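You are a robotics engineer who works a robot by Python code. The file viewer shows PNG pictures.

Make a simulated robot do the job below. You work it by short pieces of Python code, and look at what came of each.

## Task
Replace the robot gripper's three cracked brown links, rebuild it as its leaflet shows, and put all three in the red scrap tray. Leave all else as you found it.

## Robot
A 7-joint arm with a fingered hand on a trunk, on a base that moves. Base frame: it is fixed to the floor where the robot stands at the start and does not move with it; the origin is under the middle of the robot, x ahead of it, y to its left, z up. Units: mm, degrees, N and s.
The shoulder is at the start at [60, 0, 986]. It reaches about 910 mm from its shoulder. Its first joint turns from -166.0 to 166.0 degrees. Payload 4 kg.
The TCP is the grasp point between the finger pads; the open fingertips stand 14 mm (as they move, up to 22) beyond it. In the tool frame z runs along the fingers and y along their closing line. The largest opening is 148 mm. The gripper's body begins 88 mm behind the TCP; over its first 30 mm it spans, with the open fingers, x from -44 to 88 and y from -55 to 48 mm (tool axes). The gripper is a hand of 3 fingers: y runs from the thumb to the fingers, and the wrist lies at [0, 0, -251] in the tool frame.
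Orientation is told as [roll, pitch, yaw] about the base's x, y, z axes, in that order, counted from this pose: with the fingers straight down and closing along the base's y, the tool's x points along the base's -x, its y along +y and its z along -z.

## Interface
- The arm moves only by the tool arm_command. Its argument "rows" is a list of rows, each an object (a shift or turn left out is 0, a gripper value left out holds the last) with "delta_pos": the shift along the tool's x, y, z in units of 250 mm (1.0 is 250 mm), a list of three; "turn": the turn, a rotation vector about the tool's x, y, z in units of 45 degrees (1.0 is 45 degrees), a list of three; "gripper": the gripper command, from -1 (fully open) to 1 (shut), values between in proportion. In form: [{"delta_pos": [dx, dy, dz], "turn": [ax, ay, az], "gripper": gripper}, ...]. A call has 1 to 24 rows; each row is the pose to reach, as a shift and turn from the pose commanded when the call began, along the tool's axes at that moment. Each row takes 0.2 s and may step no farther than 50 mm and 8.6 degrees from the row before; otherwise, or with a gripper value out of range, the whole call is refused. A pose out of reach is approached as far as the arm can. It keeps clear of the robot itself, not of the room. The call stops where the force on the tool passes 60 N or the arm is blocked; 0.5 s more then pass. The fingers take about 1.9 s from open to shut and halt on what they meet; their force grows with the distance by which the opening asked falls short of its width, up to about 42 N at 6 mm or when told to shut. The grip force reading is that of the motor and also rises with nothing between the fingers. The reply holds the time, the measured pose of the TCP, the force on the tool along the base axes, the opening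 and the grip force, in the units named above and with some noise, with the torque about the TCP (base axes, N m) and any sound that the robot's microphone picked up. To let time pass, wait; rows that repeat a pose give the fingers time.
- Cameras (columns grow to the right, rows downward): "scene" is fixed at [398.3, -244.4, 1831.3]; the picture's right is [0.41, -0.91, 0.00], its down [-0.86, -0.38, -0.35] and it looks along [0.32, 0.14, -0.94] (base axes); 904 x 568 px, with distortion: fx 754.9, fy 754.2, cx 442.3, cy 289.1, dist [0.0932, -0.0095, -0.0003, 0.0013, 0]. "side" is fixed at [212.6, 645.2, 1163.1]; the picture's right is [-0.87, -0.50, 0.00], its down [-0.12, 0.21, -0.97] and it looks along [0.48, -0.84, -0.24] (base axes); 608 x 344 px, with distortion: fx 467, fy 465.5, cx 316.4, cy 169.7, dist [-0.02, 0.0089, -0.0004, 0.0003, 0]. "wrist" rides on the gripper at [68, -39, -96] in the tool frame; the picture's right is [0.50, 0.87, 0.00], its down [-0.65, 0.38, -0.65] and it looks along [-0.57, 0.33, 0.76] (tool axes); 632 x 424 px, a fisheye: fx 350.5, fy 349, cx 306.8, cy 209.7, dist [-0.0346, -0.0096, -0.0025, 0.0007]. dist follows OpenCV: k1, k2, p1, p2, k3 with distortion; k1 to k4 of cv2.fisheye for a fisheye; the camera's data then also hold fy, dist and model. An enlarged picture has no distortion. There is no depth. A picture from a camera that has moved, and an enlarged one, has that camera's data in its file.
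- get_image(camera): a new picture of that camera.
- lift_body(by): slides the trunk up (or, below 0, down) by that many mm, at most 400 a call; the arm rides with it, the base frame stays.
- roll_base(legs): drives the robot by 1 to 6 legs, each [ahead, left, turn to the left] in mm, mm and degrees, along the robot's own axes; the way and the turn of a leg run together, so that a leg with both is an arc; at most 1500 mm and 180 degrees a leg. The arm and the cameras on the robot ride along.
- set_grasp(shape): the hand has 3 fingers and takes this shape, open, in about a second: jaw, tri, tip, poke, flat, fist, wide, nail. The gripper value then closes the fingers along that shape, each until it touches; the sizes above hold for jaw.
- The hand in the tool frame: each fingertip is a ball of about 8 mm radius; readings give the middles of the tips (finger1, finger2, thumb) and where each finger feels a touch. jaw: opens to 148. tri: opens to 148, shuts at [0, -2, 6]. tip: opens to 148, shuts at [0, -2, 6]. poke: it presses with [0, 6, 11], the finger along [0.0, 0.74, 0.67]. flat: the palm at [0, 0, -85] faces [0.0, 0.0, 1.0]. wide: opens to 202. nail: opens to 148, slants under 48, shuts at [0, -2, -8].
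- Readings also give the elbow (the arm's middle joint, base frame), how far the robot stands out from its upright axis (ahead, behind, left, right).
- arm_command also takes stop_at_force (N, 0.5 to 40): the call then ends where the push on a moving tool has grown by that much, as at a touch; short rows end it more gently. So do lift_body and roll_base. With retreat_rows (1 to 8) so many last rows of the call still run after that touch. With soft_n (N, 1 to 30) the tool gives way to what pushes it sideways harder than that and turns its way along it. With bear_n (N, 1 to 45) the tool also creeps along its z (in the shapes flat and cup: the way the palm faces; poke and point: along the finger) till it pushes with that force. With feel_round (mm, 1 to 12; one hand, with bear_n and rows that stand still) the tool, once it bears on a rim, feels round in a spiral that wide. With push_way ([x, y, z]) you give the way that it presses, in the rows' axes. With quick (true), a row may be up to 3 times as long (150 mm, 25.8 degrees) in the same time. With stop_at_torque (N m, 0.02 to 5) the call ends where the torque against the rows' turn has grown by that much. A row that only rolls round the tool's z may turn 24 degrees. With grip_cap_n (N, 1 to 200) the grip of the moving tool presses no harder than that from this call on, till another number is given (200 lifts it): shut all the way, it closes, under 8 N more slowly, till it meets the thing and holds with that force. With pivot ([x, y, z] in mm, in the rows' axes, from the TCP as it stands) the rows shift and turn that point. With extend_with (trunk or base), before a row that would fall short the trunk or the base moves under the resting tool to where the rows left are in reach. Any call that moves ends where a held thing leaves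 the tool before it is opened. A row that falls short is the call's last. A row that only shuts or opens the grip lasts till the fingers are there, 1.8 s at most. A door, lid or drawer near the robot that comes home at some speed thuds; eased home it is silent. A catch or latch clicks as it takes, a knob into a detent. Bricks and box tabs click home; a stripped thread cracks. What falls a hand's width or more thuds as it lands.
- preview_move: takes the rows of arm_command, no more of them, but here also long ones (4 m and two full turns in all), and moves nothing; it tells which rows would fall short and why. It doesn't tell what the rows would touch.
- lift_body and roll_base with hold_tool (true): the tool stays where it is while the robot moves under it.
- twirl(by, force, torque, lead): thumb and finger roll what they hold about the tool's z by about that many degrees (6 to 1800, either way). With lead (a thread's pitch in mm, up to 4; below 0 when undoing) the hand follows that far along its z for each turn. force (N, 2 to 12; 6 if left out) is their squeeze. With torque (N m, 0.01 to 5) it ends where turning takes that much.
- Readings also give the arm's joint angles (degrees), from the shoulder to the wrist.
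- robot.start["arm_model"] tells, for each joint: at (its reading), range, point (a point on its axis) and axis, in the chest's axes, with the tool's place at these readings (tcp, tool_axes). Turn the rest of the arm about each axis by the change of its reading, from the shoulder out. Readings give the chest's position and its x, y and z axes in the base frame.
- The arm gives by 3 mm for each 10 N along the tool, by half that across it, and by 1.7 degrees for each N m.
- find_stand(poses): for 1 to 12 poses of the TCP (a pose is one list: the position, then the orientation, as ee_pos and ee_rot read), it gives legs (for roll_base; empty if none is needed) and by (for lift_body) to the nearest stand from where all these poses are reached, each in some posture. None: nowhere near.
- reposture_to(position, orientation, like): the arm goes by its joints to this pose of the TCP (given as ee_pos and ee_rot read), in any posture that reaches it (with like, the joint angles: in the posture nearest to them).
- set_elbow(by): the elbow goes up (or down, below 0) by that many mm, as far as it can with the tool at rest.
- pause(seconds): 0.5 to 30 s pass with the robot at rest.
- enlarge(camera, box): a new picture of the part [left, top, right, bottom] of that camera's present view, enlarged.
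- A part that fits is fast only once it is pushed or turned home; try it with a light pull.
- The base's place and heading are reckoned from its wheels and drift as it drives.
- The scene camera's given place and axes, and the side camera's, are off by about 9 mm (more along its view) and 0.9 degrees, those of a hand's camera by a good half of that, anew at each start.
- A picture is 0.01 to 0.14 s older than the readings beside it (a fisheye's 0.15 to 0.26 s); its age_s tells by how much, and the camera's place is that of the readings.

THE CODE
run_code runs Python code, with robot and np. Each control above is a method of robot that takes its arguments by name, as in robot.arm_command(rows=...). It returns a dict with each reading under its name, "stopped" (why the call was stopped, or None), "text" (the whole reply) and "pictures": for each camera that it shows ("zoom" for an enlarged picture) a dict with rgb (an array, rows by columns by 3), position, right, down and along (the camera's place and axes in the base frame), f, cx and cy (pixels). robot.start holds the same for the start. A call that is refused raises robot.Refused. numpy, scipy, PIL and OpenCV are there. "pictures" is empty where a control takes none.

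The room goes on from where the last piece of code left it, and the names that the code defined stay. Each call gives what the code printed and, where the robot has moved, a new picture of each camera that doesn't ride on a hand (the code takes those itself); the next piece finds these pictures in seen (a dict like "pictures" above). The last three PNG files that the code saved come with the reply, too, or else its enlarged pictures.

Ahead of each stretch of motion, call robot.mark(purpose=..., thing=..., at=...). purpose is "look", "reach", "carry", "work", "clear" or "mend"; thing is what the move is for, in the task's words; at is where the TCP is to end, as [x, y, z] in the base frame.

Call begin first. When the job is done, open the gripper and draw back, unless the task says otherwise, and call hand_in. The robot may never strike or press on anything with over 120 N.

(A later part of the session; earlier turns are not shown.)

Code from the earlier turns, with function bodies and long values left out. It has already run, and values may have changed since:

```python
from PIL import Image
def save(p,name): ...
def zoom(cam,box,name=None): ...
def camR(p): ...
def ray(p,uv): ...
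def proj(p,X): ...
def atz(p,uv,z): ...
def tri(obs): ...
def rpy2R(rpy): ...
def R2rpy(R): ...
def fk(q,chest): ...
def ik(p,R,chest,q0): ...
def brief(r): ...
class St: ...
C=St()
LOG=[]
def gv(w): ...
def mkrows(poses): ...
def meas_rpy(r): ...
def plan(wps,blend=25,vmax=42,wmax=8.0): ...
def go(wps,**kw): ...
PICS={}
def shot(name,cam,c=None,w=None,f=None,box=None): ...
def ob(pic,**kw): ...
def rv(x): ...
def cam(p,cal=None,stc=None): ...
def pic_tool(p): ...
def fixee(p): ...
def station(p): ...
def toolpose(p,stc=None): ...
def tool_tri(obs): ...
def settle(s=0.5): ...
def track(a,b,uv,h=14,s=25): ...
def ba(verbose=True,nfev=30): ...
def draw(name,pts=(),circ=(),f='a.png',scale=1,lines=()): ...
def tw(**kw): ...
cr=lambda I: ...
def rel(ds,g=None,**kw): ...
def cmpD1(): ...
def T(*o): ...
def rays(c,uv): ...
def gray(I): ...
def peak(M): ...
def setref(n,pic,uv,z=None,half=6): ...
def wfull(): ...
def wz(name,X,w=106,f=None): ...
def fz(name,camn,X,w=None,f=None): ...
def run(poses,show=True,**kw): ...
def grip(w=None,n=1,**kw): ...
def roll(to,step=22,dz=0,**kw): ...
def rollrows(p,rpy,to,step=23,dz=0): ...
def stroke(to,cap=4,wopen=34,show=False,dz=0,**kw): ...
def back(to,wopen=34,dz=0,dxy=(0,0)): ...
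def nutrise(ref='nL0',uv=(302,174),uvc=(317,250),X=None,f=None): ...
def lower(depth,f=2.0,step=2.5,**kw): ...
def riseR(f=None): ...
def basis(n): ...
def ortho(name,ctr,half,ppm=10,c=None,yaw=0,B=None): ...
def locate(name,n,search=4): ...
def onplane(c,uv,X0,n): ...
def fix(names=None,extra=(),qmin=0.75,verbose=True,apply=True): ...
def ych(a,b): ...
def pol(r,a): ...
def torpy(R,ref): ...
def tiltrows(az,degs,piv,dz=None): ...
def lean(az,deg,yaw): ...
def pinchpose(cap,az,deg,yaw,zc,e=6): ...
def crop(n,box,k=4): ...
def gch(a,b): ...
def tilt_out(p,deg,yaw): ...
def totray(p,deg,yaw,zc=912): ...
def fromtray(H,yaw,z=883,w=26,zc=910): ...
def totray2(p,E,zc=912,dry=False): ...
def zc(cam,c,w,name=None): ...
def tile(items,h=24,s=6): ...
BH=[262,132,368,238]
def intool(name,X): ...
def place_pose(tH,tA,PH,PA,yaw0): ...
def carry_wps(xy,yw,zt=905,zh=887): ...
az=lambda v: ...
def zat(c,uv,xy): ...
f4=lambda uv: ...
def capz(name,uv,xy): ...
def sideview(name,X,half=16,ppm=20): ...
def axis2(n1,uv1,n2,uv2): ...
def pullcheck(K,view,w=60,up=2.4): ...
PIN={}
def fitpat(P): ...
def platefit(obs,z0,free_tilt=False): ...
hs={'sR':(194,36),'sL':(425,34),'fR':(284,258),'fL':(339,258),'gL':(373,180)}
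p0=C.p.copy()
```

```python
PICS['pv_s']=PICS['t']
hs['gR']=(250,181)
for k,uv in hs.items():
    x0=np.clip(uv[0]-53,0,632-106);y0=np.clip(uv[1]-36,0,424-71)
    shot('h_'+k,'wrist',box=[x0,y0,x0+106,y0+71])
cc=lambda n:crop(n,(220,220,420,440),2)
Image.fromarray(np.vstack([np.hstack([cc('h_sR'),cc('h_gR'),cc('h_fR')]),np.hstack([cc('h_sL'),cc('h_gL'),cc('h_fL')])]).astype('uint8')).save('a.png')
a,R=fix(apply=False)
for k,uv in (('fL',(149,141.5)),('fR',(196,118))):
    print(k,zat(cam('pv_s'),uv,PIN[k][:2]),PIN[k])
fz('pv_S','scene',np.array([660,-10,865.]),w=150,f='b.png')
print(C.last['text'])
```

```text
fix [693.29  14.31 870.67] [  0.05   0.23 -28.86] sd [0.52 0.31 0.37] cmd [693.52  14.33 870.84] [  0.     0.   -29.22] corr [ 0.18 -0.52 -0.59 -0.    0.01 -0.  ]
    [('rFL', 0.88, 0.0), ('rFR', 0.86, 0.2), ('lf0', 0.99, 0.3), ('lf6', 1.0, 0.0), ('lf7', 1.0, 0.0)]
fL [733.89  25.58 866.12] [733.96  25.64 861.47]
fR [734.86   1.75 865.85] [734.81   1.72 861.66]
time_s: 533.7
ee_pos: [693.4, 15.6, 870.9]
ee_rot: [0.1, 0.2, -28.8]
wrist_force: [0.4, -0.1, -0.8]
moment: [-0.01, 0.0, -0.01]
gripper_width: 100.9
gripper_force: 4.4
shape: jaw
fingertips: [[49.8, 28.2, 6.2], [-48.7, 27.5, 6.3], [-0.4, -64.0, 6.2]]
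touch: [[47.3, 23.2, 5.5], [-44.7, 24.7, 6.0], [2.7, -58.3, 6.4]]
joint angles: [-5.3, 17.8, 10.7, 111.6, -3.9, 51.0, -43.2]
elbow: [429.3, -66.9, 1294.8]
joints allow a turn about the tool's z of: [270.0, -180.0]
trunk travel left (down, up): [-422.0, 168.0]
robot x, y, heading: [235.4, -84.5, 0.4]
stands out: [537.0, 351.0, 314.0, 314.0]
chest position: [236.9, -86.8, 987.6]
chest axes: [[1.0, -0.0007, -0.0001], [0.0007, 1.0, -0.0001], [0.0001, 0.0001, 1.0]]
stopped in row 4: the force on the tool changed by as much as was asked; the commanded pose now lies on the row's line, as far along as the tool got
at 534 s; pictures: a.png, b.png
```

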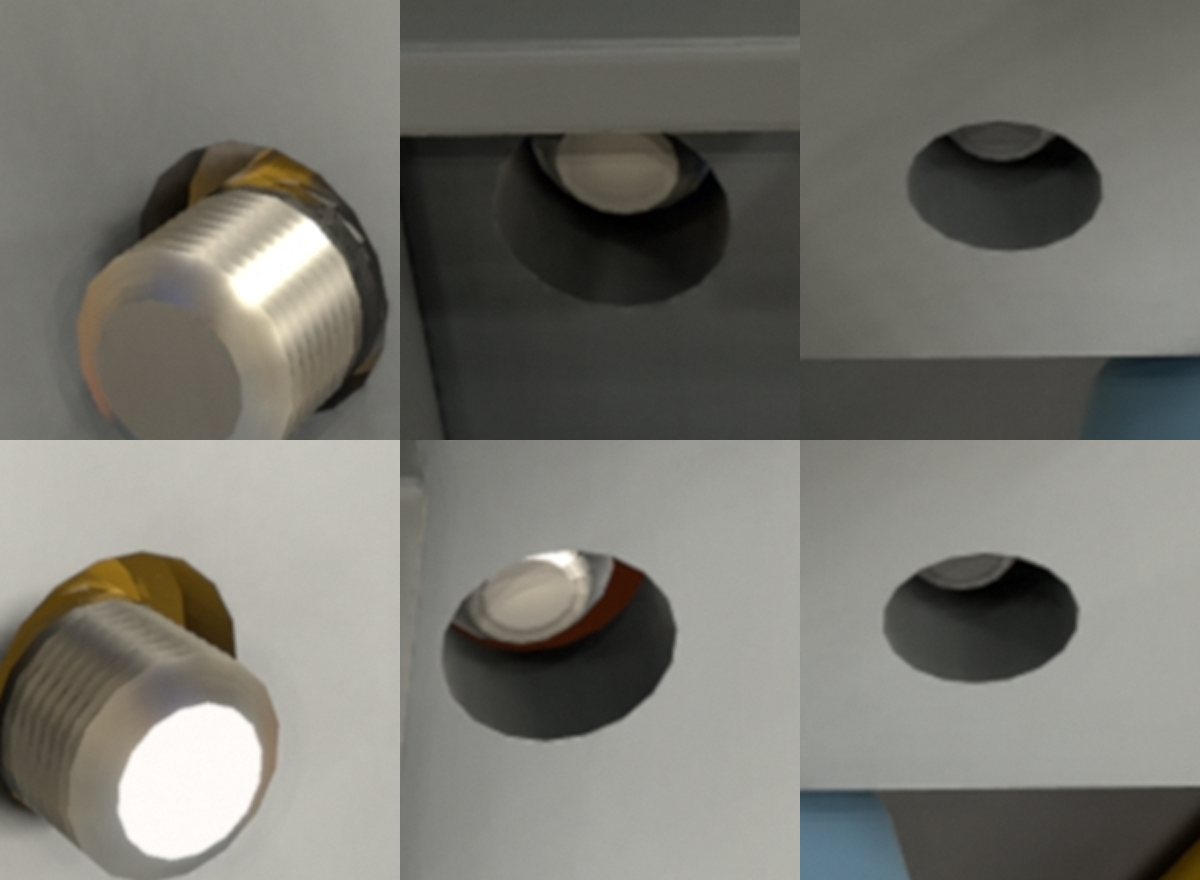

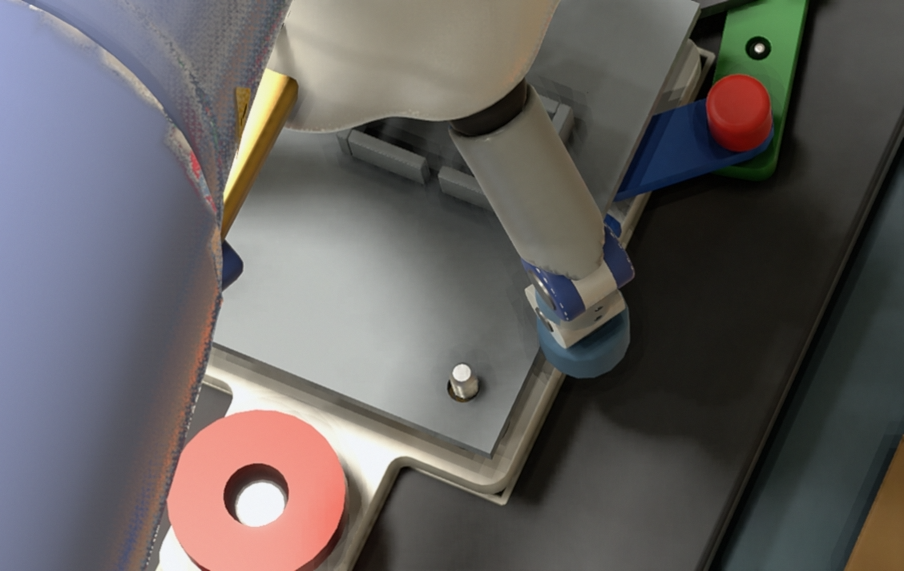

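```python
p0=C.p.copy()
r=run([(p0+[0.3,0.0,-d],C.rpy,None) for d in (1.2,2.6,3.8,4.8)],stop_at_force=3)
settle()
wfull();save(PICS['_wf'],'a.png')
fz('t','side',np.array([680,20,865.]),w=101,f='b.png')
a,R=fix(apply=False)
```

```text
t 534.7 cmd [693.82  14.33 866.04] [  0.     0.   -29.22] res [-0.82  1.57 -1.24] [0.   0.2  0.42] F [-0.2, -1.4, 1.6] M [-0.09, 0.06, 0.02] w 100.6 gf 4.3 stop None
    {'fingertips': [[49.8, 28.2, 6.2], [-48.7, 27.5, 6.3], [-0.4, -64.0, 6.2]], 'touch': [[46.8, 23.6, 6.1], [-43.9, 24.9, 5.9], [3.2, -58.3, 4.8]], 'joint angles': [-5.4, 18.3, 10.7, 111.8, -4.1, 50.4, -43.0]}
pause: pos [692.9, 15.9, 864.9] [0.0, 0.2, -28.8] res [-0.92  1.57 -1.14] F [0.0, 0.4, 2.6] M [0.0, 0.07, 0.02] w 100.6 3.8 [[49.8, 28.2, 6.2], [-48.7, 27.5, 6.3], [-0.4, -64.0, 6.2]]
fix [694.    14.81 866.64] [ -0.04   0.23 -28.89] sd [0.52 0.31 0.37] cmd [693.82  14.33 866.04] [  0.     0.   -29.22] corr [-0.1  -0.48  0.98 -0.01 -0.01 -0.  ]
    [('rFL', 0.88, 0.1), ('rFR', 0.86, 0.2), ('lf0', 0.99, 0.2), ('lf6', 1.0, 0.0), ('lf7', 1.0, 0.0)]
at 535 s; pictures: scene, side, a.png, b.png
```

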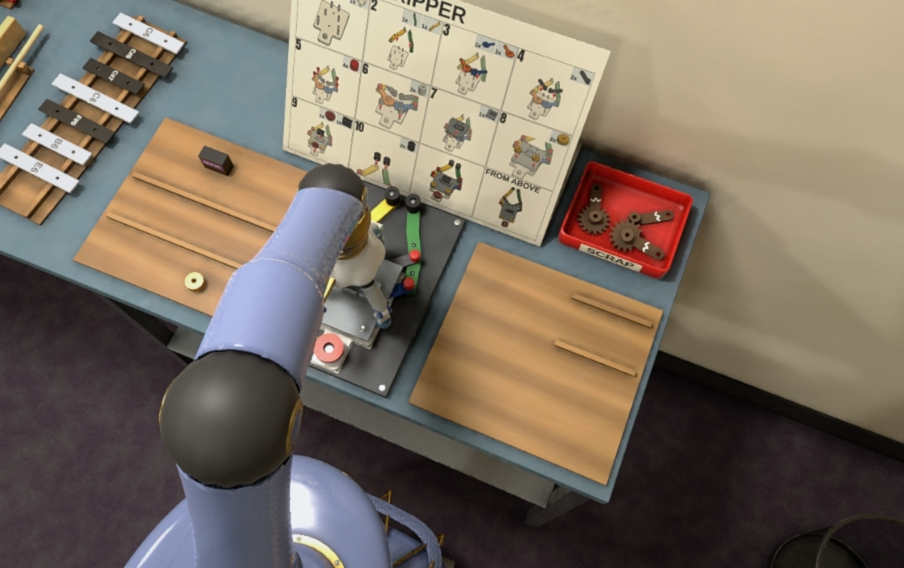

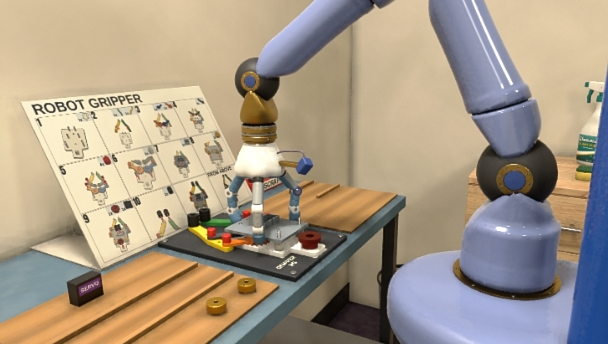

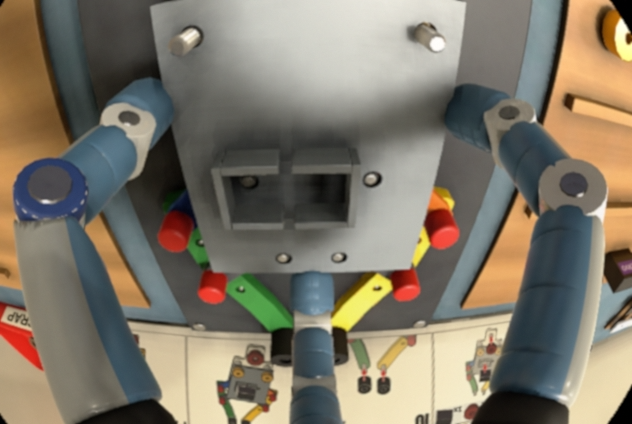

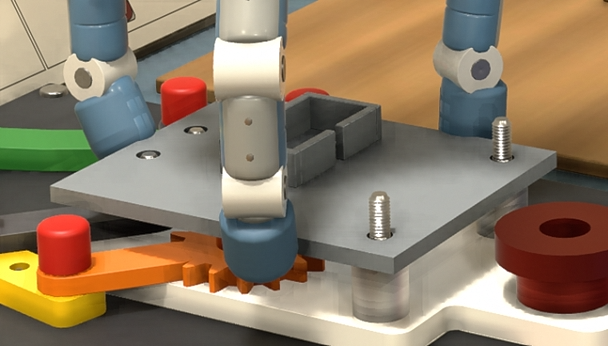

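```python
print([(j['range'],j['at']) for j in robot.start['arm_model']['joints']] if 'joints' in robot.start['arm_model'] else robot.start['arm_model'])
for i,l in enumerate(LOG[:60]):
    r=l['r'];print(i,r['time_s'],l['cmd'].round(1),l['rpy'].round(0),'res',l['res'].round(1),'F',r['wrist_force'],'M',r['moment'],'w',r['gripper_width'],r['gripper_force'],'j',r['joint angles'][0],r['joint angles'][2],r['joint angles'][6],(r['stopped'] or '')[:40],r.get('heard'))
fz('nP_s','side',np.array([611,198,835.]),w=101,f='a.png')
fz('nP_S','scene',np.array([611,200,835.]),w=150,f='b.png')
```

```text
{'at': [57.89, 8.9, 12.69, 75.1, -1.94, 96.2, -135.5], 'range': [[-164.0, 164.0], [-84.0, 118.0], [-147.0, 147.0], [2.0, 147.0], [-164.0, 164.0], [-115.0, 115.0], [-172.0, 172.0]], 'point': [[60.0, 0.0, -161.7], [60.0, 0.0, 0.2], [68.3, -13.2, 100.0], [113.2, -69.6, 327.2], [181.5, -141.1, 374.7], [334.6, -297.2, 398.5], [334.6, -297.2, 328.5]], 'axis': [[0.0, 0.0, -1.0], [0.847, 0.5315, 0.0], [0.0822, -0.131, 0.988], [0.711, 0.7024, 0.034], [0.696, -0.7098, 0.1082], [0.714, 0.7002, 0.0003], [0.0004, 0.0, -1.0]], 'slides': [False, False, False, False, False, False, False], 'tcp': [334.7, -297.2, 147.8], 'tool_axes': [[-1.0, 0.0011, -0.0004], [0.0011, 1.0, 0.0], [0.0004, 0.0, -1.0]]}
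0 5.8 [625. -35. 985.] [  0.   0. -30.] res [-0.8 -1.5 -0.5] F [0.0, -0.5, 0.4] M [0.02, -0.02, -0.02] w 56.5 0.0 j 32.8 39.8 -54.3  None
1 8.2 [641. -26. 915.] [  0.   0. -90.] res [-1.9  0.4 -1. ] F [-0.3, -0.9, -0.1] M [0.02, -0.01, 0.0] w 50.9 0.2 j 33.2 46.0 15.6  None
2 8.7 [641. -26. 915.] [  0.   0. -90.] res [-1.9  0.2 -0.9] F [0.2, 0.4, -0.4] M [-0.02, 0.01, -0.02] w 50.9 0.1 j 33.2 46.0 15.4  None
3 10.7 [640.4 -23.9 878. ] [  0.   0. -90.] res [ 0.1 -0.6 -2.4] F [-0.7, -0.5, 0.5] M [-0.02, 0.0, -0.03] w 39.8 0.0 j 30.5 44.7 20.3  None
Traceback (most recent call last):
  File "code208", line 3, in <module>
    r=l['r'];print(i,r['time_s'],l['cmd'].round(1),l['rpy'].round(0),'res',l['res'].round(1),'F',r['wrist_force'],'M',r['moment'],'w',r['gripper_width'],r['gripper_force'],'j',r['joint angles'][0],r['joint angles'][2],r['joint angles'][6],(r['stopped'] or '')[:40],r.get('heard'))
                                                                           ~^^^^^^^
KeyError: 'res'
at 535 s; pictures: none, as the robot has not moved
```

```python
for i,l in enumerate(LOG[:60]):
    r=l.get('r',{})
    try: print(i,r['time_s'],l['cmd'].round(1),l['rpy'].round(0)[2],'pos',r['ee_pos'],'F',r['wrist_force'],'Mz',r['moment'][2],'w',r['gripper_width'],r['gripper_force'],r['shape'],'j',r['joint angles'][0],r['joint angles'][2],r['joint angles'][6],(r['stopped'] or '')[:40],r.get('heard') or '')
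    except Exception as e: print(i,'?',list(l.keys()))
fz('nP_s','side',np.array([611,198,835.]),w=101,f='a.png')
fz('nP_S','scene',np.array([611,200,835.]),w=150,f='b.png')
```

```text
0 5.8 [625. -35. 985.] -30.0 pos [624.2, -36.5, 984.5] F [0.0, -0.5, 0.4] Mz -0.02 w 56.5 0.0 tip j 32.8 39.8 -54.3  
1 8.2 [641. -26. 915.] -90.0 pos [639.1, -25.6, 914.0] F [-0.3, -0.9, -0.1] Mz 0.0 w 50.9 0.2 tip j 33.2 46.0 15.6  
2 8.7 [641. -26. 915.] -90.0 pos [639.1, -25.8, 914.1] F [0.2, 0.4, -0.4] Mz -0.02 w 50.9 0.1 tip j 33.2 46.0 15.4  
3 10.7 [640.4 -23.9 878. ] -90.0 pos [640.5, -24.5, 875.6] F [-0.7, -0.5, 0.5] Mz -0.03 w 39.8 0.0 tip j 30.5 44.7 20.3  
4 17.6 [640.4 -23.9 878. ] -90.0 pos [643.8, -24.5, 877.9] F [2.6, -1.4, -0.4] Mz -0.02 w 19.4 9.7 tip j 41.2 56.8 -59.5 it has come off its thread and is still  pop
5 18.8 [644.2 -24.9 877.9] -6.0 pos [644.2, -24.9, 877.9] F [2.8, -0.5, -2.6] Mz -0.05 w 19.1 42.4 tip j 41.2 56.7 -59.6 stopped in row 4: the force on the tool  
6 20.1 [644.2 -24.9 874.4] -6.0 pos [642.4, -24.6, 876.8] F [0.3, 1.0, 2.7] Mz -0.01 w 17.5 6.8 tip j 41.2 56.7 -59.5  
7 21.6 [643.3 -23.4 876.7] 30.0 pos [643.2, -24.1, 876.7] F [-0.3, 0.9, 2.3] Mz -0.05 w 17.4 5.9 tip j 46.0 63.7 -90.9  
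8 23.2 [643.3 -23.4 876.7] 30.0 pos [641.7, -24.1, 876.3] F [0.2, -0.4, -0.3] Mz 0.01 w 41.9 0.1 tip j 46.0 63.7 -90.9  
9 24.9 [690.   3. 935.] 2.0 pos [689.2, 4.8, 934.1] F [0.0, -0.4, 0.5] Mz -0.01 w 42.0 0.1 tip j 34.7 57.1 -63.2  
10 ? ['r']
11 28.5 [694.4  -0.5 893. ] 2.0 pos [695.5, 0.6, 892.0] F [0.9, 0.5, -0.7] Mz -0.01 w 45.8 2.2 jaw j 31.5 53.7 -59.8  
12 30.1 [694.4  -0.5 893. ] 2.0 pos [695.6, -0.8, 891.4] F [-0.1, -2.8, -0.2] Mz -0.02 w 19.9 6.0 jaw j 31.5 53.6 -59.8  
13 31.0 [694.4  -0.5 897. ] 2.0 pos [695.2, 0.3, 894.2] F [0.1, -0.8, -0.2] Mz 0.0 w 20.3 6.1 jaw j 31.7 53.9 -60.1  
14 34.5 [790. 290. 866.] 2.0 pos [788.6, 289.7, 863.8] F [0.7, -0.2, -0.9] Mz -0.04 w 18.5 5.9 jaw j -22.1 41.9 -40.2  
15 35.9 [789.9 292.1 855.6] 2.0 pos [789.9, 292.1, 855.6] F [-0.2, 0.4, 0.0] Mz 0.0 w 18.5 6.4 jaw j -22.2 41.6 -40.1 stopped in row 5: the force on the tool  
16 37.3 [790.  290.  855.3] 2.0 pos [789.9, 292.0, 855.7] F [0.1, -0.7, 0.2] Mz 0.03 w 42.6 0.2 jaw j -22.2 41.6 -40.1  
17 41.3 [638.6  44.5 900. ] -120.0 pos [639.4, 45.1, 899.7] F [-0.4, 1.0, 0.4] Mz 0.0 w 36.2 0.1 jaw j 0.6 23.7 55.3  
18 41.8 [638.6  44.5 900. ] -120.0 pos [639.3, 45.2, 899.9] F [0.1, 0.7, 0.4] Mz -0.03 w 38.0 0.0 jaw j 0.6 23.7 55.3  
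19 43.2 [638.6  44.5 878.6] -120.0 pos [638.9, 45.2, 878.6] F [-0.2, 0.7, 0.2] Mz 0.01 w 34.3 0.0 jaw j 0.1 23.4 56.4  
20 44.3 [638.6  44.5 878.6] -120.0 pos [638.6, 45.3, 878.5] F [-0.8, 0.8, 0.2] Mz 0.01 w 20.4 4.1 jaw j 0.1 23.4 56.4  
21 47.3 [638.6  44.5 878.6] 90.0 pos [638.5, 45.1, 878.8] F [-1.9, -1.2, 2.6] Mz -0.08 w 19.2 6.1 jaw j 33.8 63.8 -137.6  
22 48.7 [638.6  44.5 878.6] 90.0 pos [638.7, 45.3, 878.1] F [-0.7, 0.1, 0.4] Mz 0.04 w 34.7 0.2 jaw j 33.7 63.7 -137.4  
23 52.1 [638.6  44.5 879.4] -210.0 pos [639.2, 44.9, 878.7] F [0.2, -0.5, -0.3] Mz -0.01 w 35.1 0.1 jaw j -11.5 10.6 143.5  
24 56.4 [638.6  44.5 879.4] 135.0 pos [637.9, 46.0, 878.9] F [-0.9, -0.2, 0.2] Mz -0.03 w 24.5 4.3 jaw j 43.0 80.7 -168.1  
25 61.3 [638.3  44.2 880.1] -225.0 pos [638.4, 45.5, 879.0] F [0.6, -0.8, -1.0] Mz 0.03 w 34.4 0.0 jaw j -5.7 16.9 159.8  
26 66.0 [638.3  44.2 880.1] 135.0 pos [640.5, 44.9, 880.4] F [-1.3, -0.4, 2.7] Mz 0.02 w 21.9 4.5 jaw j 44.2 84.7 -163.7  
27 70.9 [638.3  44.2 880.9] -225.0 pos [638.3, 45.5, 880.5] F [0.6, 0.3, 0.7] Mz 0.0 w 35.2 0.1 jaw j -5.0 17.7 160.2  
28 75.4 [638.3  44.2 880.9] 135.0 pos [639.1, 45.2, 881.4] F [-0.6, 1.2, 2.5] Mz -0.04 w 21.9 4.0 jaw j 44.7 85.3 -163.4  
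29 80.4 [638.3  44.2 881.8] -225.0 pos [639.6, 44.8, 880.4] F [-0.2, -0.4, 0.3] Mz 0.01 w 33.4 0.0 jaw j -5.2 17.5 160.0  
30 85.1 [638.3  44.2 881.8] 135.0 pos [638.9, 44.8, 882.9] F [-0.5, 1.1, -0.1] Mz 0.01 w 19.5 2.9 jaw j 44.8 85.8 -163.4  
31 90.0 [638.3  44.2 882.6] -225.0 pos [639.0, 44.0, 881.9] F [0.3, -0.5, -0.2] Mz -0.02 w 32.9 0.0 jaw j -3.9 18.8 160.2  
32 94.5 [638.3  44.2 882.6] 135.0 pos [638.9, 45.2, 883.6] F [-0.4, 0.4, 0.4] Mz -0.03 w 23.0 2.9 jaw j 44.7 86.1 -163.2  
33 99.4 [638.3  44.2 883.4] -225.0 pos [639.0, 44.9, 883.4] F [0.5, 0.1, -0.6] Mz 0.04 w 32.4 0.1 jaw j -4.0 18.7 160.2  
34 100.6 [638.3  44.2 882.8] -225.0 pos [639.0, 45.1, 883.2] F [-0.6, 0.5, -0.7] Mz 0.0 w 21.6 3.2 jaw j -3.9 18.8 160.0  
35 101.6 [638.3  44.2 886.8] -225.0 pos [640.1, 45.2, 885.7] F [-0.3, 0.6, -2.1] Mz -0.02 w 21.7 2.8 jaw j -3.8 18.8 159.7  
36 104.1 [610. 232. 849.] -195.0 pos [612.7, 232.7, 848.0] F [0.0, -0.7, 0.2] Mz -0.02 w 21.5 2.8 jaw j -23.2 28.3 164.0  
37 105.6 [610.  232.  842.2] -195.0 pos [610.9, 232.2, 842.2] F [0.0, -0.1, 1.5] Mz 0.02 w 21.9 3.2 jaw j -23.7 28.0 164.5 stopped in row 4: the force on the tool  
38 106.8 [610.  232.  842.2] -195.0 pos [610.9, 232.2, 841.9] F [0.6, -0.3, 0.1] Mz 0.0 w 34.2 0.0 jaw j -23.7 28.0 164.5  
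39 109.5 [640.5 -23.9 898. ] -235.0 pos [641.3, -23.7, 900.1] F [0.0, 1.1, -0.1] Mz 0.01 w 34.3 0.0 jaw j 1.4 12.7 157.3  
40 110.0 [640.5 -23.9 898. ] -235.0 pos [640.9, -23.8, 899.7] F [-0.1, -0.6, 0.3] Mz 0.02 w 34.3 0.0 jaw j 1.4 12.7 157.3  
41 111.3 [640.3 -23.7 879.4] -235.0 pos [640.1, -23.9, 879.4] F [-0.3, 0.9, -0.1] Mz 0.02 w 32.9 0.0 jaw j 1.1 12.6 158.0  
42 116.0 [640.3 -23.7 879.4] 125.0 pos [640.6, -24.1, 879.0] F [-0.2, -0.2, 2.3] Mz -0.03 w 22.7 3.9 jaw j 57.1 81.1 -172.7  
43 121.1 [640.3 -23.7 880.2] -235.0 pos [639.4, -22.4, 878.7] F [-0.7, -0.2, -0.2] Mz 0.01 w 32.6 0.1 jaw j 10.6 22.8 159.7  
44 125.8 [640.3 -23.7 880.2] 125.0 pos [640.5, -22.9, 879.9] F [1.0, -1.5, -0.6] Mz 0.0 w 21.0 3.3 jaw j 58.6 87.6 -164.0  
45 130.6 [640.3 -23.7 881. ] -235.0 pos [640.5, -23.4, 880.9] F [1.3, -0.2, -0.3] Mz 0.02 w 32.2 0.0 jaw j 12.1 24.4 159.7  
46 135.0 [640.3 -23.7 881. ] 125.0 pos [640.4, -23.9, 879.8] F [1.1, -0.8, 0.7] Mz -0.03 w 20.9 4.0 jaw j 58.7 89.0 -162.3  
47 139.8 [640.3 -23.7 881.8] -235.0 pos [640.1, -22.6, 881.1] F [0.2, 0.2, 0.4] Mz -0.02 w 31.5 0.1 jaw j 12.6 24.9 159.8  
48 144.4 [640.3 -23.7 881.8] 125.0 pos [640.3, -22.6, 881.2] F [1.2, 1.6, 0.5] Mz -0.01 w 21.0 2.8 jaw j 58.8 89.2 -162.3  
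49 149.3 [640.3 -23.7 882.4] -235.0 pos [640.1, -23.7, 880.9] F [-0.1, -0.2, 0.2] Mz -0.03 w 31.9 0.1 jaw j 13.3 25.5 159.9  
50 153.7 [640.3 -23.7 882.4] 120.0 pos [640.2, -23.6, 879.4] F [0.4, -0.2, 0.1] Mz 0.0 w 22.0 3.2 jaw j 58.8 87.4 -160.1  
51 154.7 [640.3 -23.7 886.4] 120.0 pos [640.5, -23.3, 884.2] F [-0.9, 0.5, -0.5] Mz 0.0 w 22.2 3.6 jaw j 59.4 88.1 -160.3  
52 158.5 [612. 165. 849.] 30.0 pos [612.8, 166.5, 848.1] F [0.1, 0.7, 0.6] Mz -0.03 w 22.2 3.4 jaw j 4.6 53.6 -56.2  
53 159.9 [612.  165.  842.1] 30.0 pos [611.3, 164.7, 842.1] F [-0.4, 0.7, 0.5] Mz -0.01 w 22.1 3.0 jaw j 4.4 53.0 -55.8 stopped in row 4: the force on the tool  
54 161.1 [612.  165.  842.1] 30.0 pos [610.5, 165.6, 841.5] F [-0.2, 0.3, 0.1] Mz -0.02 w 34.7 0.1 jaw j 4.2 53.0 -55.7  
55 164.2 [690.7  11.9 892. ] -29.0 pos [690.5, 13.0, 891.3] F [-0.1, -0.4, 0.8] Mz -0.01 w 116.7 0.0 jaw j 20.4 41.2 -33.5  
56 164.7 [690.7  11.9 892. ] -29.0 pos [690.5, 12.9, 891.4] F [-0.2, 0.2, -0.7] Mz 0.0 w 120.1 0.0 jaw j 20.4 41.2 -33.5  
57 166.3 [690.7  11.9 866.7] -29.0 pos [690.8, 11.2, 866.3] F [0.1, 0.0, 0.1] Mz 0.02 w 120.1 0.1 jaw j 19.3 39.8 -32.0  
58 168.1 [690.7  11.9 866.7] -29.0 pos [691.2, 11.5, 866.6] F [1.4, 1.1, 0.4] Mz 0.0 w 104.2 4.1 jaw j 19.3 39.8 -32.0  
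59 169.4 [691.   12.2 872.7] -29.0 pos [689.1, 13.0, 873.1] F [1.2, 1.1, -1.4] Mz 0.01 w 104.1 4.2 jaw j 19.5 40.2 -32.4
at 535 s; pictures: a.png, b.png
```

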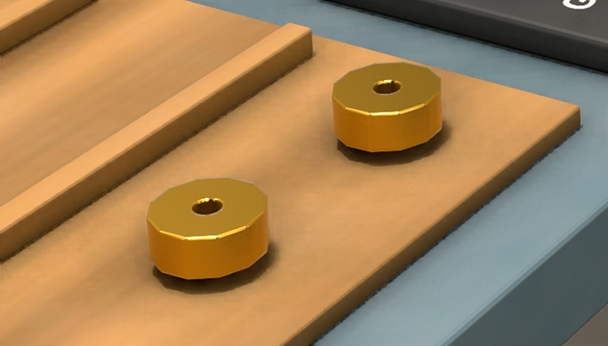

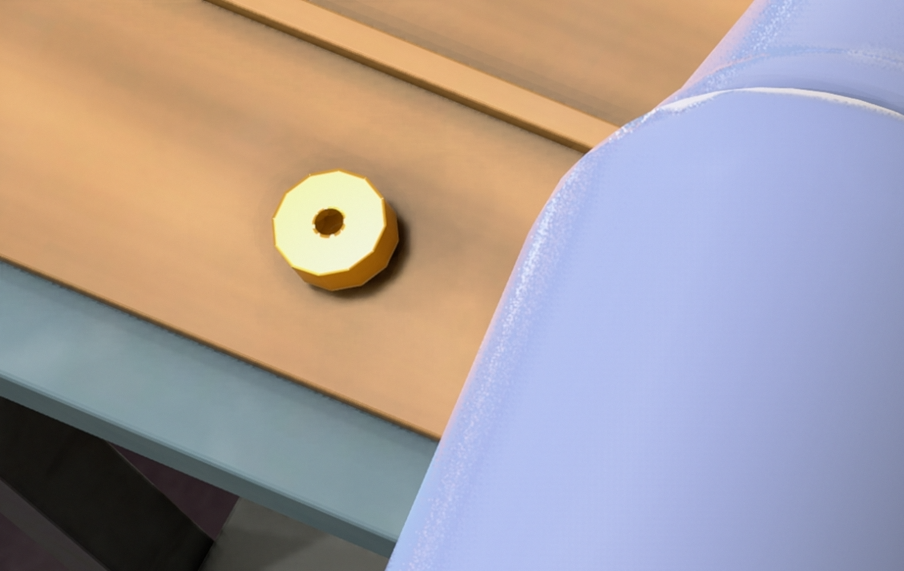

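```python
NL,e=T('nP_s',(207,206),'nP_S',(328.5,222));print(NL,e)
NR=atz(cam('nP_s'),(387,87),NL[2]);print(NR)
C.p=np.array([693.9,14.6,866.3])
p0=C.p.copy()
robot.mark(purpose='clear',thing='top plate',at=[693.9,14.6,900.])
r=run([(p0+[0,0,0.5],C.rpy,gv(119))])
fz('plOn','side',np.array([680,20,865.]),w=101,f='a.png')
robot.mark(purpose='reach',thing='right nut',at=[float(NR[0]),float(NR[1]),843.3])
r=go([dict(p=[p0[0],p0[1],905],v=20,b=16),dict(p=[NR[0]+12,NR[1]-25,900],yaw=28,w=44,v=40,b=25),dict(p=[NR[0],NR[1],866],yaw=35,w=38,v=16)],wmax=8.3)
settle()
PICS['nRh']=wfull();save(PICS['nRh'],'b.png')
fz('S28','scene',np.array([680,10,862.]),w=150,f='c.png')
```

```text
[611.08 229.97 842.18] [0.16, 0.16]
[611.19 165.8  842.18]
t 536.6 cmd [693.9  14.6 866.8] [  0.     0.   -29.22] res [-0.8  0.9 -2.5] [0.1  0.2  0.42] F [0.7, 0.6, 0.2] M [0.01, -0.02, -0.02] w 118.5 gf 0.0 stop None
    {'fingertips': [[58.4, 33.0, 7.0], [-59.7, 33.6, 6.7], [-0.4, -68.0, 6.5]], 'joint angles': [-5.3, 18.2, 10.7, 112.0, -4.1, 50.2, -43.0]}
t 539.7 cmd [611.19 165.8  866.  ] [ 0.  0. 35.] res [ 0.41  0.4  -0.3 ] [ 0.   0.1 -0.1] F [0.4, -0.5, 0.5] M [0.0, 0.02, 0.0] w 36.6 gf 0.1 stop None
    {'fingertips': [[22.4, 13.6, 6.2], [-23.1, 12.8, 5.7], [-0.2, -27.3, 5.8]], 'joint angles': [-16.1, 18.9, 26.9, 113.2, -11.0, 50.4, -76.2]}
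pause: pos [611.6, 166.0, 865.8] [0.0, 0.1, 34.9] res [ 0.41  0.2  -0.2 ] F [-0.4, 0.0, 0.5] M [0.01, 0.0, 0.0] w 37.8 0.0 [[22.4, 13.6, 6.2], [-24.2, 14.2, 5.7], [-0.2, -27.3, 5.8]]
at 540 s; pictures: scene, side, a.png, b.png, c.png
```

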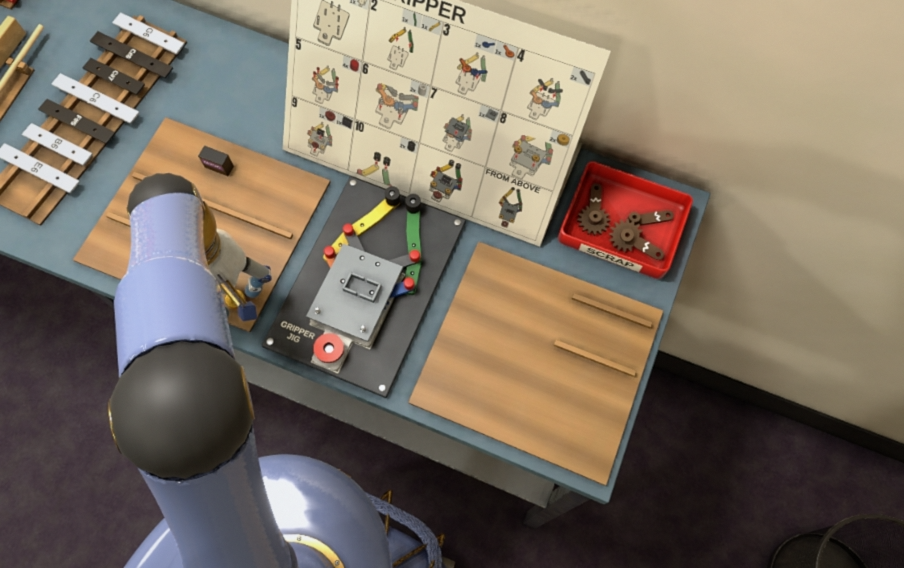

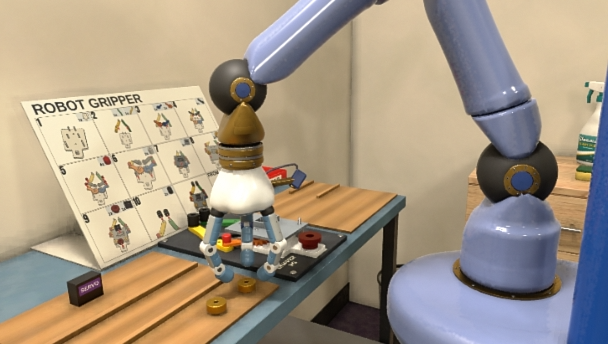

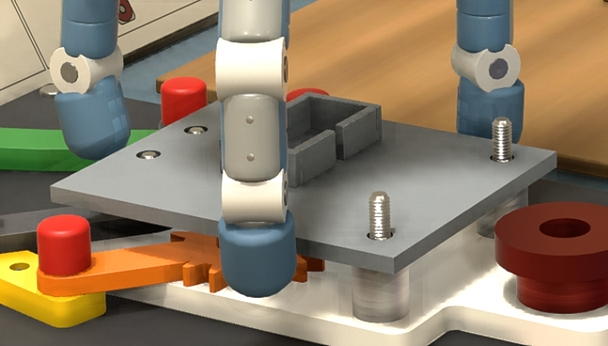

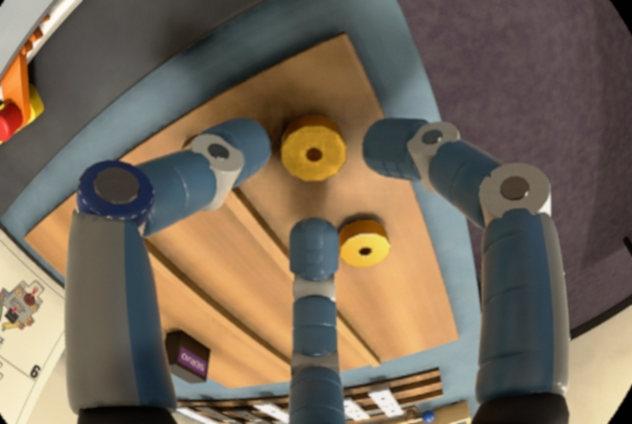

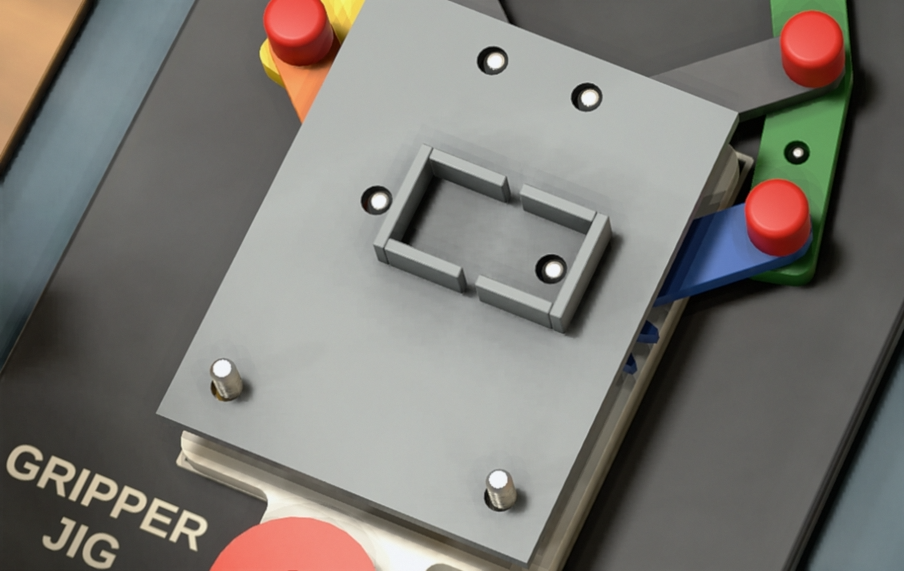

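```python
wz('t',np.array([611.2,165.8,841.]),f='a.png')
print(atz(cam('nRh'),(314,155),841),toolpose('nRh')[0])
for k,uv in (('sL',(221.5,367)),('sR',(498,478))):
    print(k,atz(cam('S28'),uv,874.35),PIN[k], T('S28',uv,'plOn',{'sL':(379,195),'sR':(502,120)}[k]))
print(atz(cam('nRh'),(365,251),841))
fz('t2','side',np.array([611,166,850.]),w=101,f='b.png')
```

```text
[611.45 166.88 841.  ] [610.95 165.97 865.91]
sL [637.56  44.39 874.35] [637.49  44.42 874.4 ] (array([637.47,  44.33, 874.44]), [0.08, 0.08])
sR [640.06 -23.49 874.35] [640.23 -23.78 874.35] (array([639.93, -23.56, 874.41]), [0.12, 0.12])
[611.28 230.95 841.  ]
at 540 s; pictures: a.png, b.png
```

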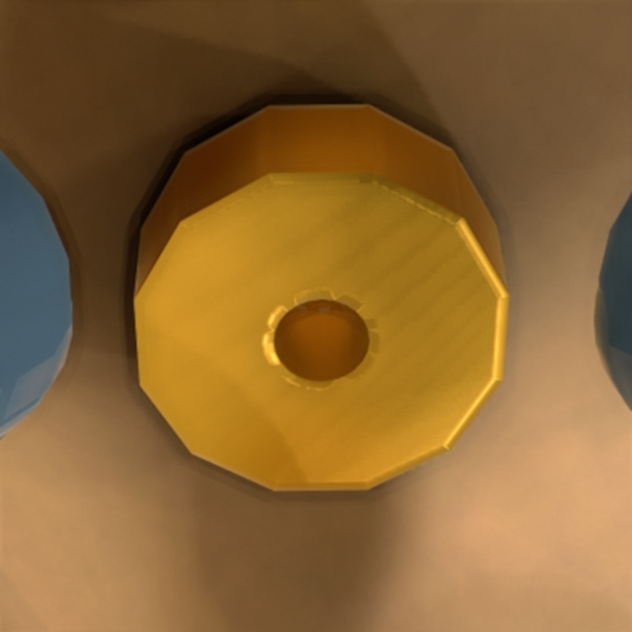

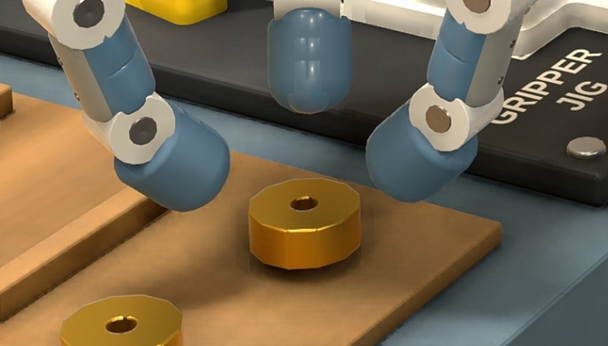

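```python
STUD={'L':np.array([637.5,44.35,874.4]),'R':np.array([640.05,-23.6,874.4])}
r=go([dict(p=[611.3,166.1,843.6],v=9)],stop_at_force=3)
if not r['stopped']: r=grip(n=1,grip_cap_n=3.5)
shot('nh','wrist',box=BH,f='a.png')
fz('t2','side',np.array([611,166,840.]),w=101,f='b.png')
```

```text
t 541.6 cmd [611.3 166.1 843.6] [ 0.  0. 35.] res [-1.8  1.5 -1.9] [ 0.   0.1 -0.1] F [0.7, -0.6, 0.1] M [-0.03, 0.0, -0.02] w 37.8 gf 0.1 stop None
    {'fingertips': [[22.4, 13.6, 6.2], [-24.2, 14.2, 5.7], [-0.2, -27.3, 5.8]], 'joint angles': [-17.0, 21.4, 26.1, 114.6, -12.7, 46.9, -74.7]}
t 542.9 cmd [611.3 166.1 843.6] [ 0.  0. 35.] res [-1.8  1.5 -1.8] [ 0.   0.1 -0.1] F [0.3, 0.2, 0.0] M [-0.01, 0.02, -0.01] w 20.9 gf 2.7 stop None
    {'mean force': [-0.29, -0.1, 0.25], 'fingertips': [[16.2, 8.8, 5.6], [-16.4, 10.3, 5.7], [0.1, -18.7, 5.6]], 'touch': [[9.5, 6.4, 5.5], [-11.5, 8.1, 6.5], [-0.9, -12.1, 6.8]], 'joint angles': [-17.0, 21.3, 26.1, 114.6, -12.7, 46.9, -74.7]}
at 543 s; pictures: scene, side, a.png, b.png
```

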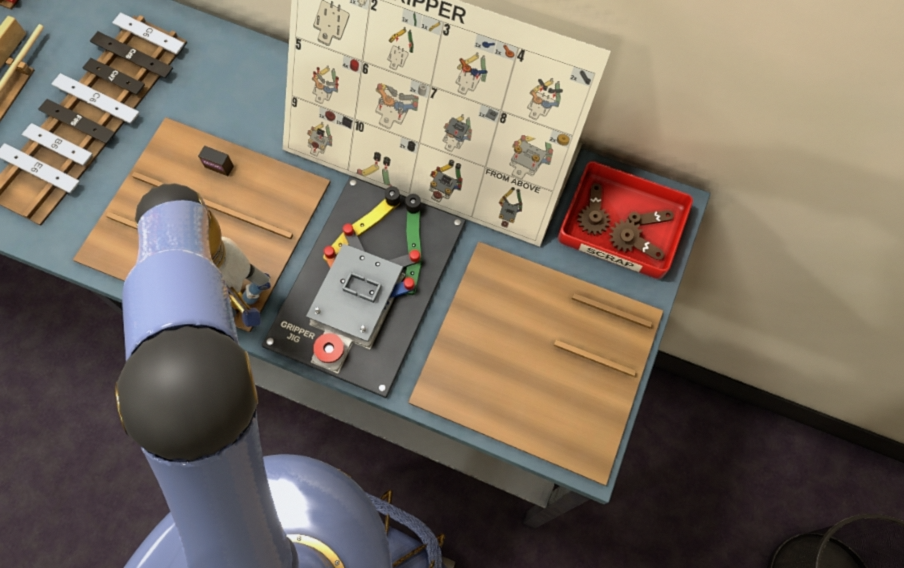

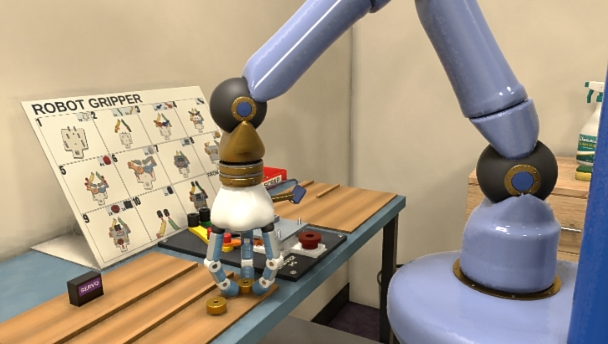

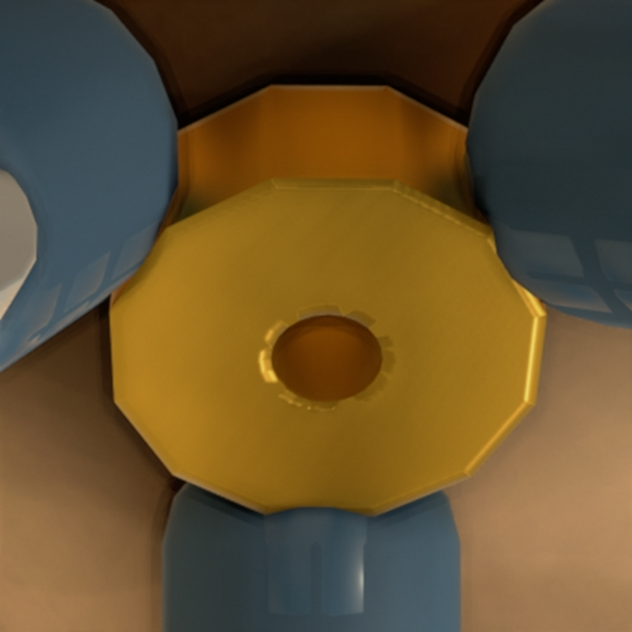

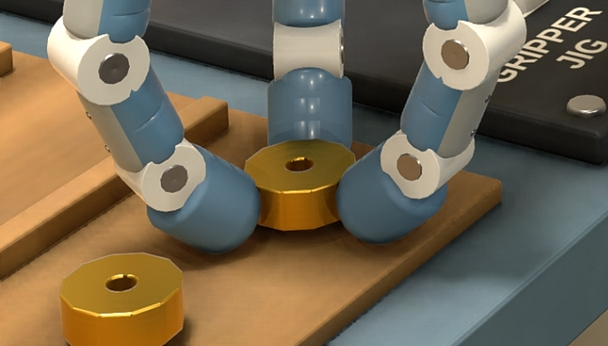

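```python
X,e=T('nh',(327,358),'t2',(298,164));print(X,e,intool('nh',X))
o,d=ray(cam('nh'),(327,358));a,R=toolpose('nh')
for zt in (1,2,3):
    ot,dt=R.T@(o-a),R.T@d;print(zt,ot+dt*(zt-ot[2])/dt[2])
robot.mark(purpose='carry',thing='right nut',at=[640.05,-23.6,882.5])
p0=C.p.copy();s=STUD['R']
r=go([dict(p=[p0[0],p0[1],906],v=22,b=35),dict(p=[s[0],s[1],908],v=36,b=12),dict(p=[s[0],s[1],896],v=8)])
settle()
PICS['nRv']=wfull();save(PICS['nRv'],'a.png')
shot('nh2','wrist',box=[262,100,368,206],f='b.png')
fz('t2','side',np.array([640,-23.6,880.]),w=101,f='c.png')
```

```text
[610.53 167.94 842.28] [0.75, 0.75] [-0.94  0.6   0.1 ]
1 [-0.66  0.97  1.  ]
2 [-1.32  1.4   2.  ]
3 [-1.97  1.83  3.  ]
t 545.6 cmd [640.05 -23.6  896.  ] [ 0.  0. 35.] res [ 0.55  0.8  -1.  ] [ 0.   0.1 -0.1] F [0.1, -0.1, -0.6] M [-0.01, 0.0, 0.04] w 21.4 gf 2.7 stop None
    {'fingertips': [[16.2, 8.8, 5.6], [-16.4, 10.3, 5.7], [0.5, -17.1, 5.9]], 'touch': [[9.2, 7.4, 6.1], [-12.6, 7.9, 5.9], [-1.3, -12.1, 6.4]], 'joint angles': [6.4, 6.5, 18.1, 122.0, -2.6, 51.9, -111.8]}
pause: pos [640.7, -22.4, 894.3] [0.0, 0.1, 34.9] res [ 0.65  1.2  -1.7 ] F [0.1, -0.6, 0.1] M [0.0, -0.02, 0.0] w 21.4 3.2 [[16.2, 8.8, 5.6], [-16.4, 10.3, 5.7], [0.5, -17.1, 5.9]]
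at 546 s; pictures: scene, side, a.png, b.png, c.png
```

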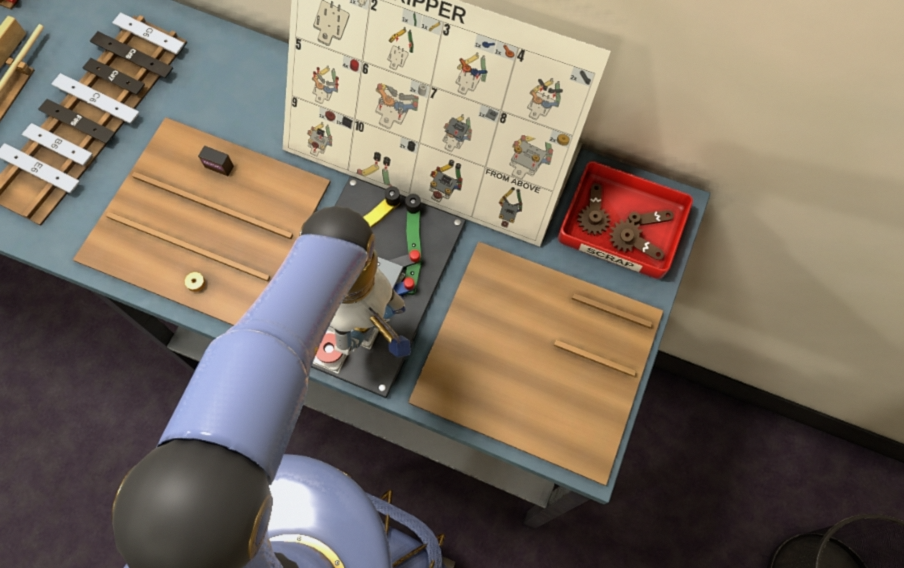

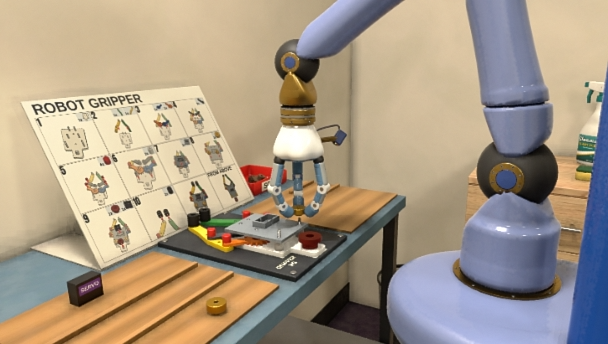

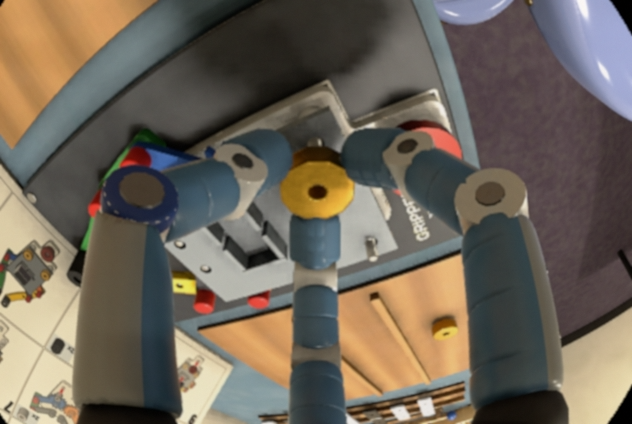

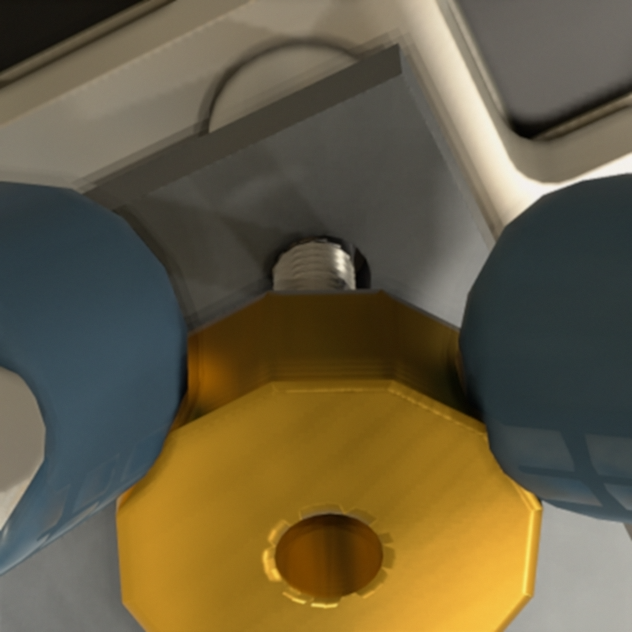

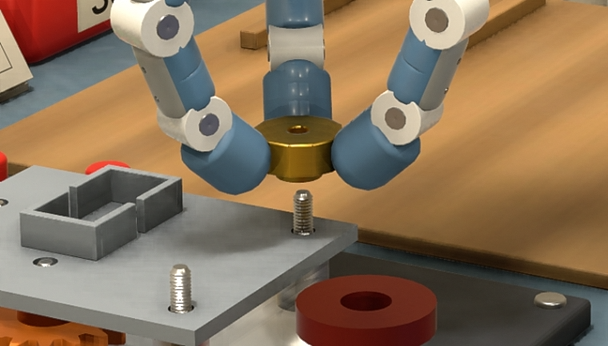

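```python
a,R=fix(apply=False)
n_xy,z1,z2=axis2('nh2',(329,556),'t2',(298,129));s_xy,z3,z4=axis2('nh2',(314,272),'t2',(303,215))
print(n_xy,z1,z2,s_xy,z3,z4,'delta',s_xy-n_xy)
print(intool('nh2',np.r_[n_xy,z1]))
Image.fromarray(crop('t2',(240,100,360,245),7)).save('a.png')
```

```text
fix [640.28 -24.03 895.83] [-0.07  0.12 35.01] sd [0.33 0.33 0.34] cmd [640.05 -23.6  896.  ] [ 0.  0. 35.] corr [ 0.15 -1.4   0.31 -0.02 -0.03  0.02]
    [('txtG', 0.99, 0.1), ('rFR', 0.9, 0.2), ('lf0', 0.99, 0.1), ('lf5', 0.99, 0.1)]
[640.38 -22.07] 894.6179247343532 894.6173879434336 [639.89 -23.49] 862.7016989146998 867.3390536354659 delta [-0.49 -1.42]
[-1.21  1.54  1.2 ]
at 546 s; pictures: a.png
```

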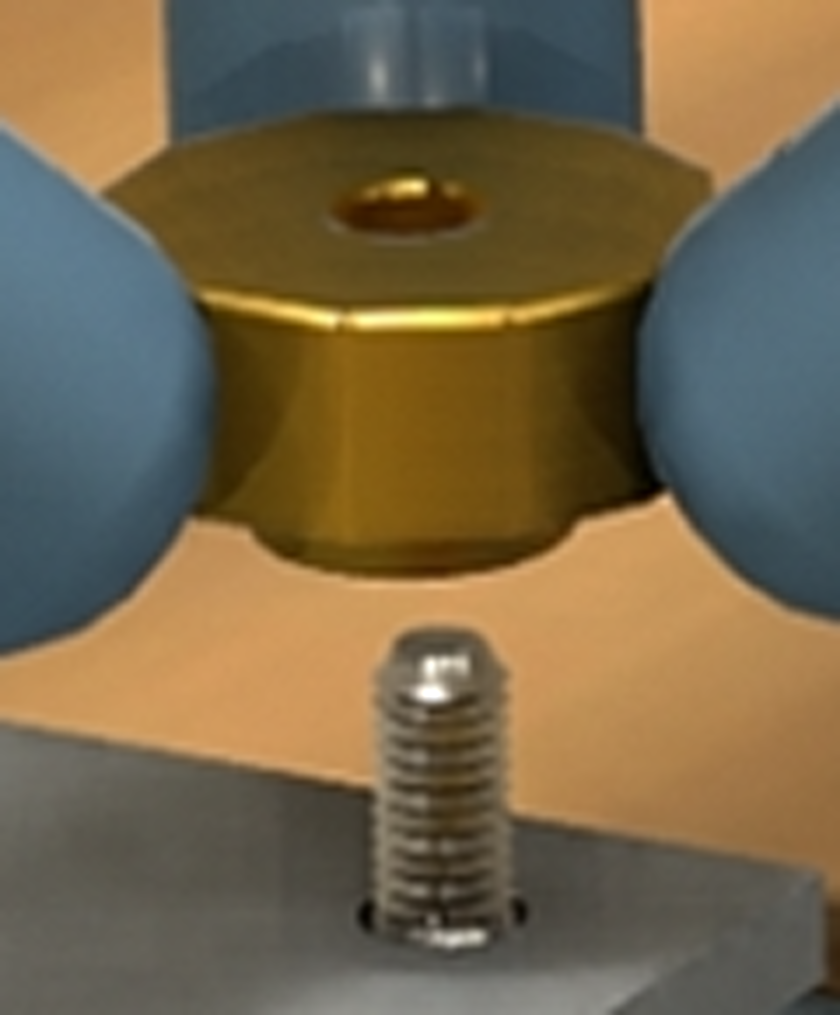

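```python
p0=C.p.copy();d=np.array([-0.38,-1.25,0])
r=go([dict(p=p0+d+[0,0,-3.5],v=3,b=1),dict(p=p0+d+[0,0,-14.3],v=3)],stop_at_force=2.5)
settle()
shot('nh2','wrist',box=BH,f='a.png')
fz('t2','side',np.array([640,-23.6,880.]),w=101,f='b.png')
```

```text
t 547.8 cmd [639.67 -24.85 881.7 ] [ 0.  0. 35.] res [-0.17  0.35 -0.7 ] [ 0.   0.1 -0.1] F [-0.2, 0.9, 1.6] M [0.04, 0.03, -0.01] w 21.3 gf 3.1 stop None
    {'fingertips': [[16.2, 8.8, 5.6], [-16.4, 10.3, 5.7], [0.5, -18.6, 6.4]], 'touch': [[10.0, 7.3, 5.2], [-12.4, 8.1, 5.9], [-1.4, -12.3, 5.8]], 'joint angles': [6.3, 8.0, 17.9, 123.3, -3.3, 49.2, -111.4]}
pause: pos [639.5, -24.5, 881.1] [0.0, 0.1, 34.9] res [-0.17  0.35 -0.6 ] F [1.1, 0.4, 0.8] M [0.02, 0.03, 0.04] w 21.3 3.1 [[16.2, 8.8, 5.6], [-16.4, 10.3, 5.7], [0.5, -18.6, 6.4]]
at 548 s; pictures: scene, side, a.png, b.png
```

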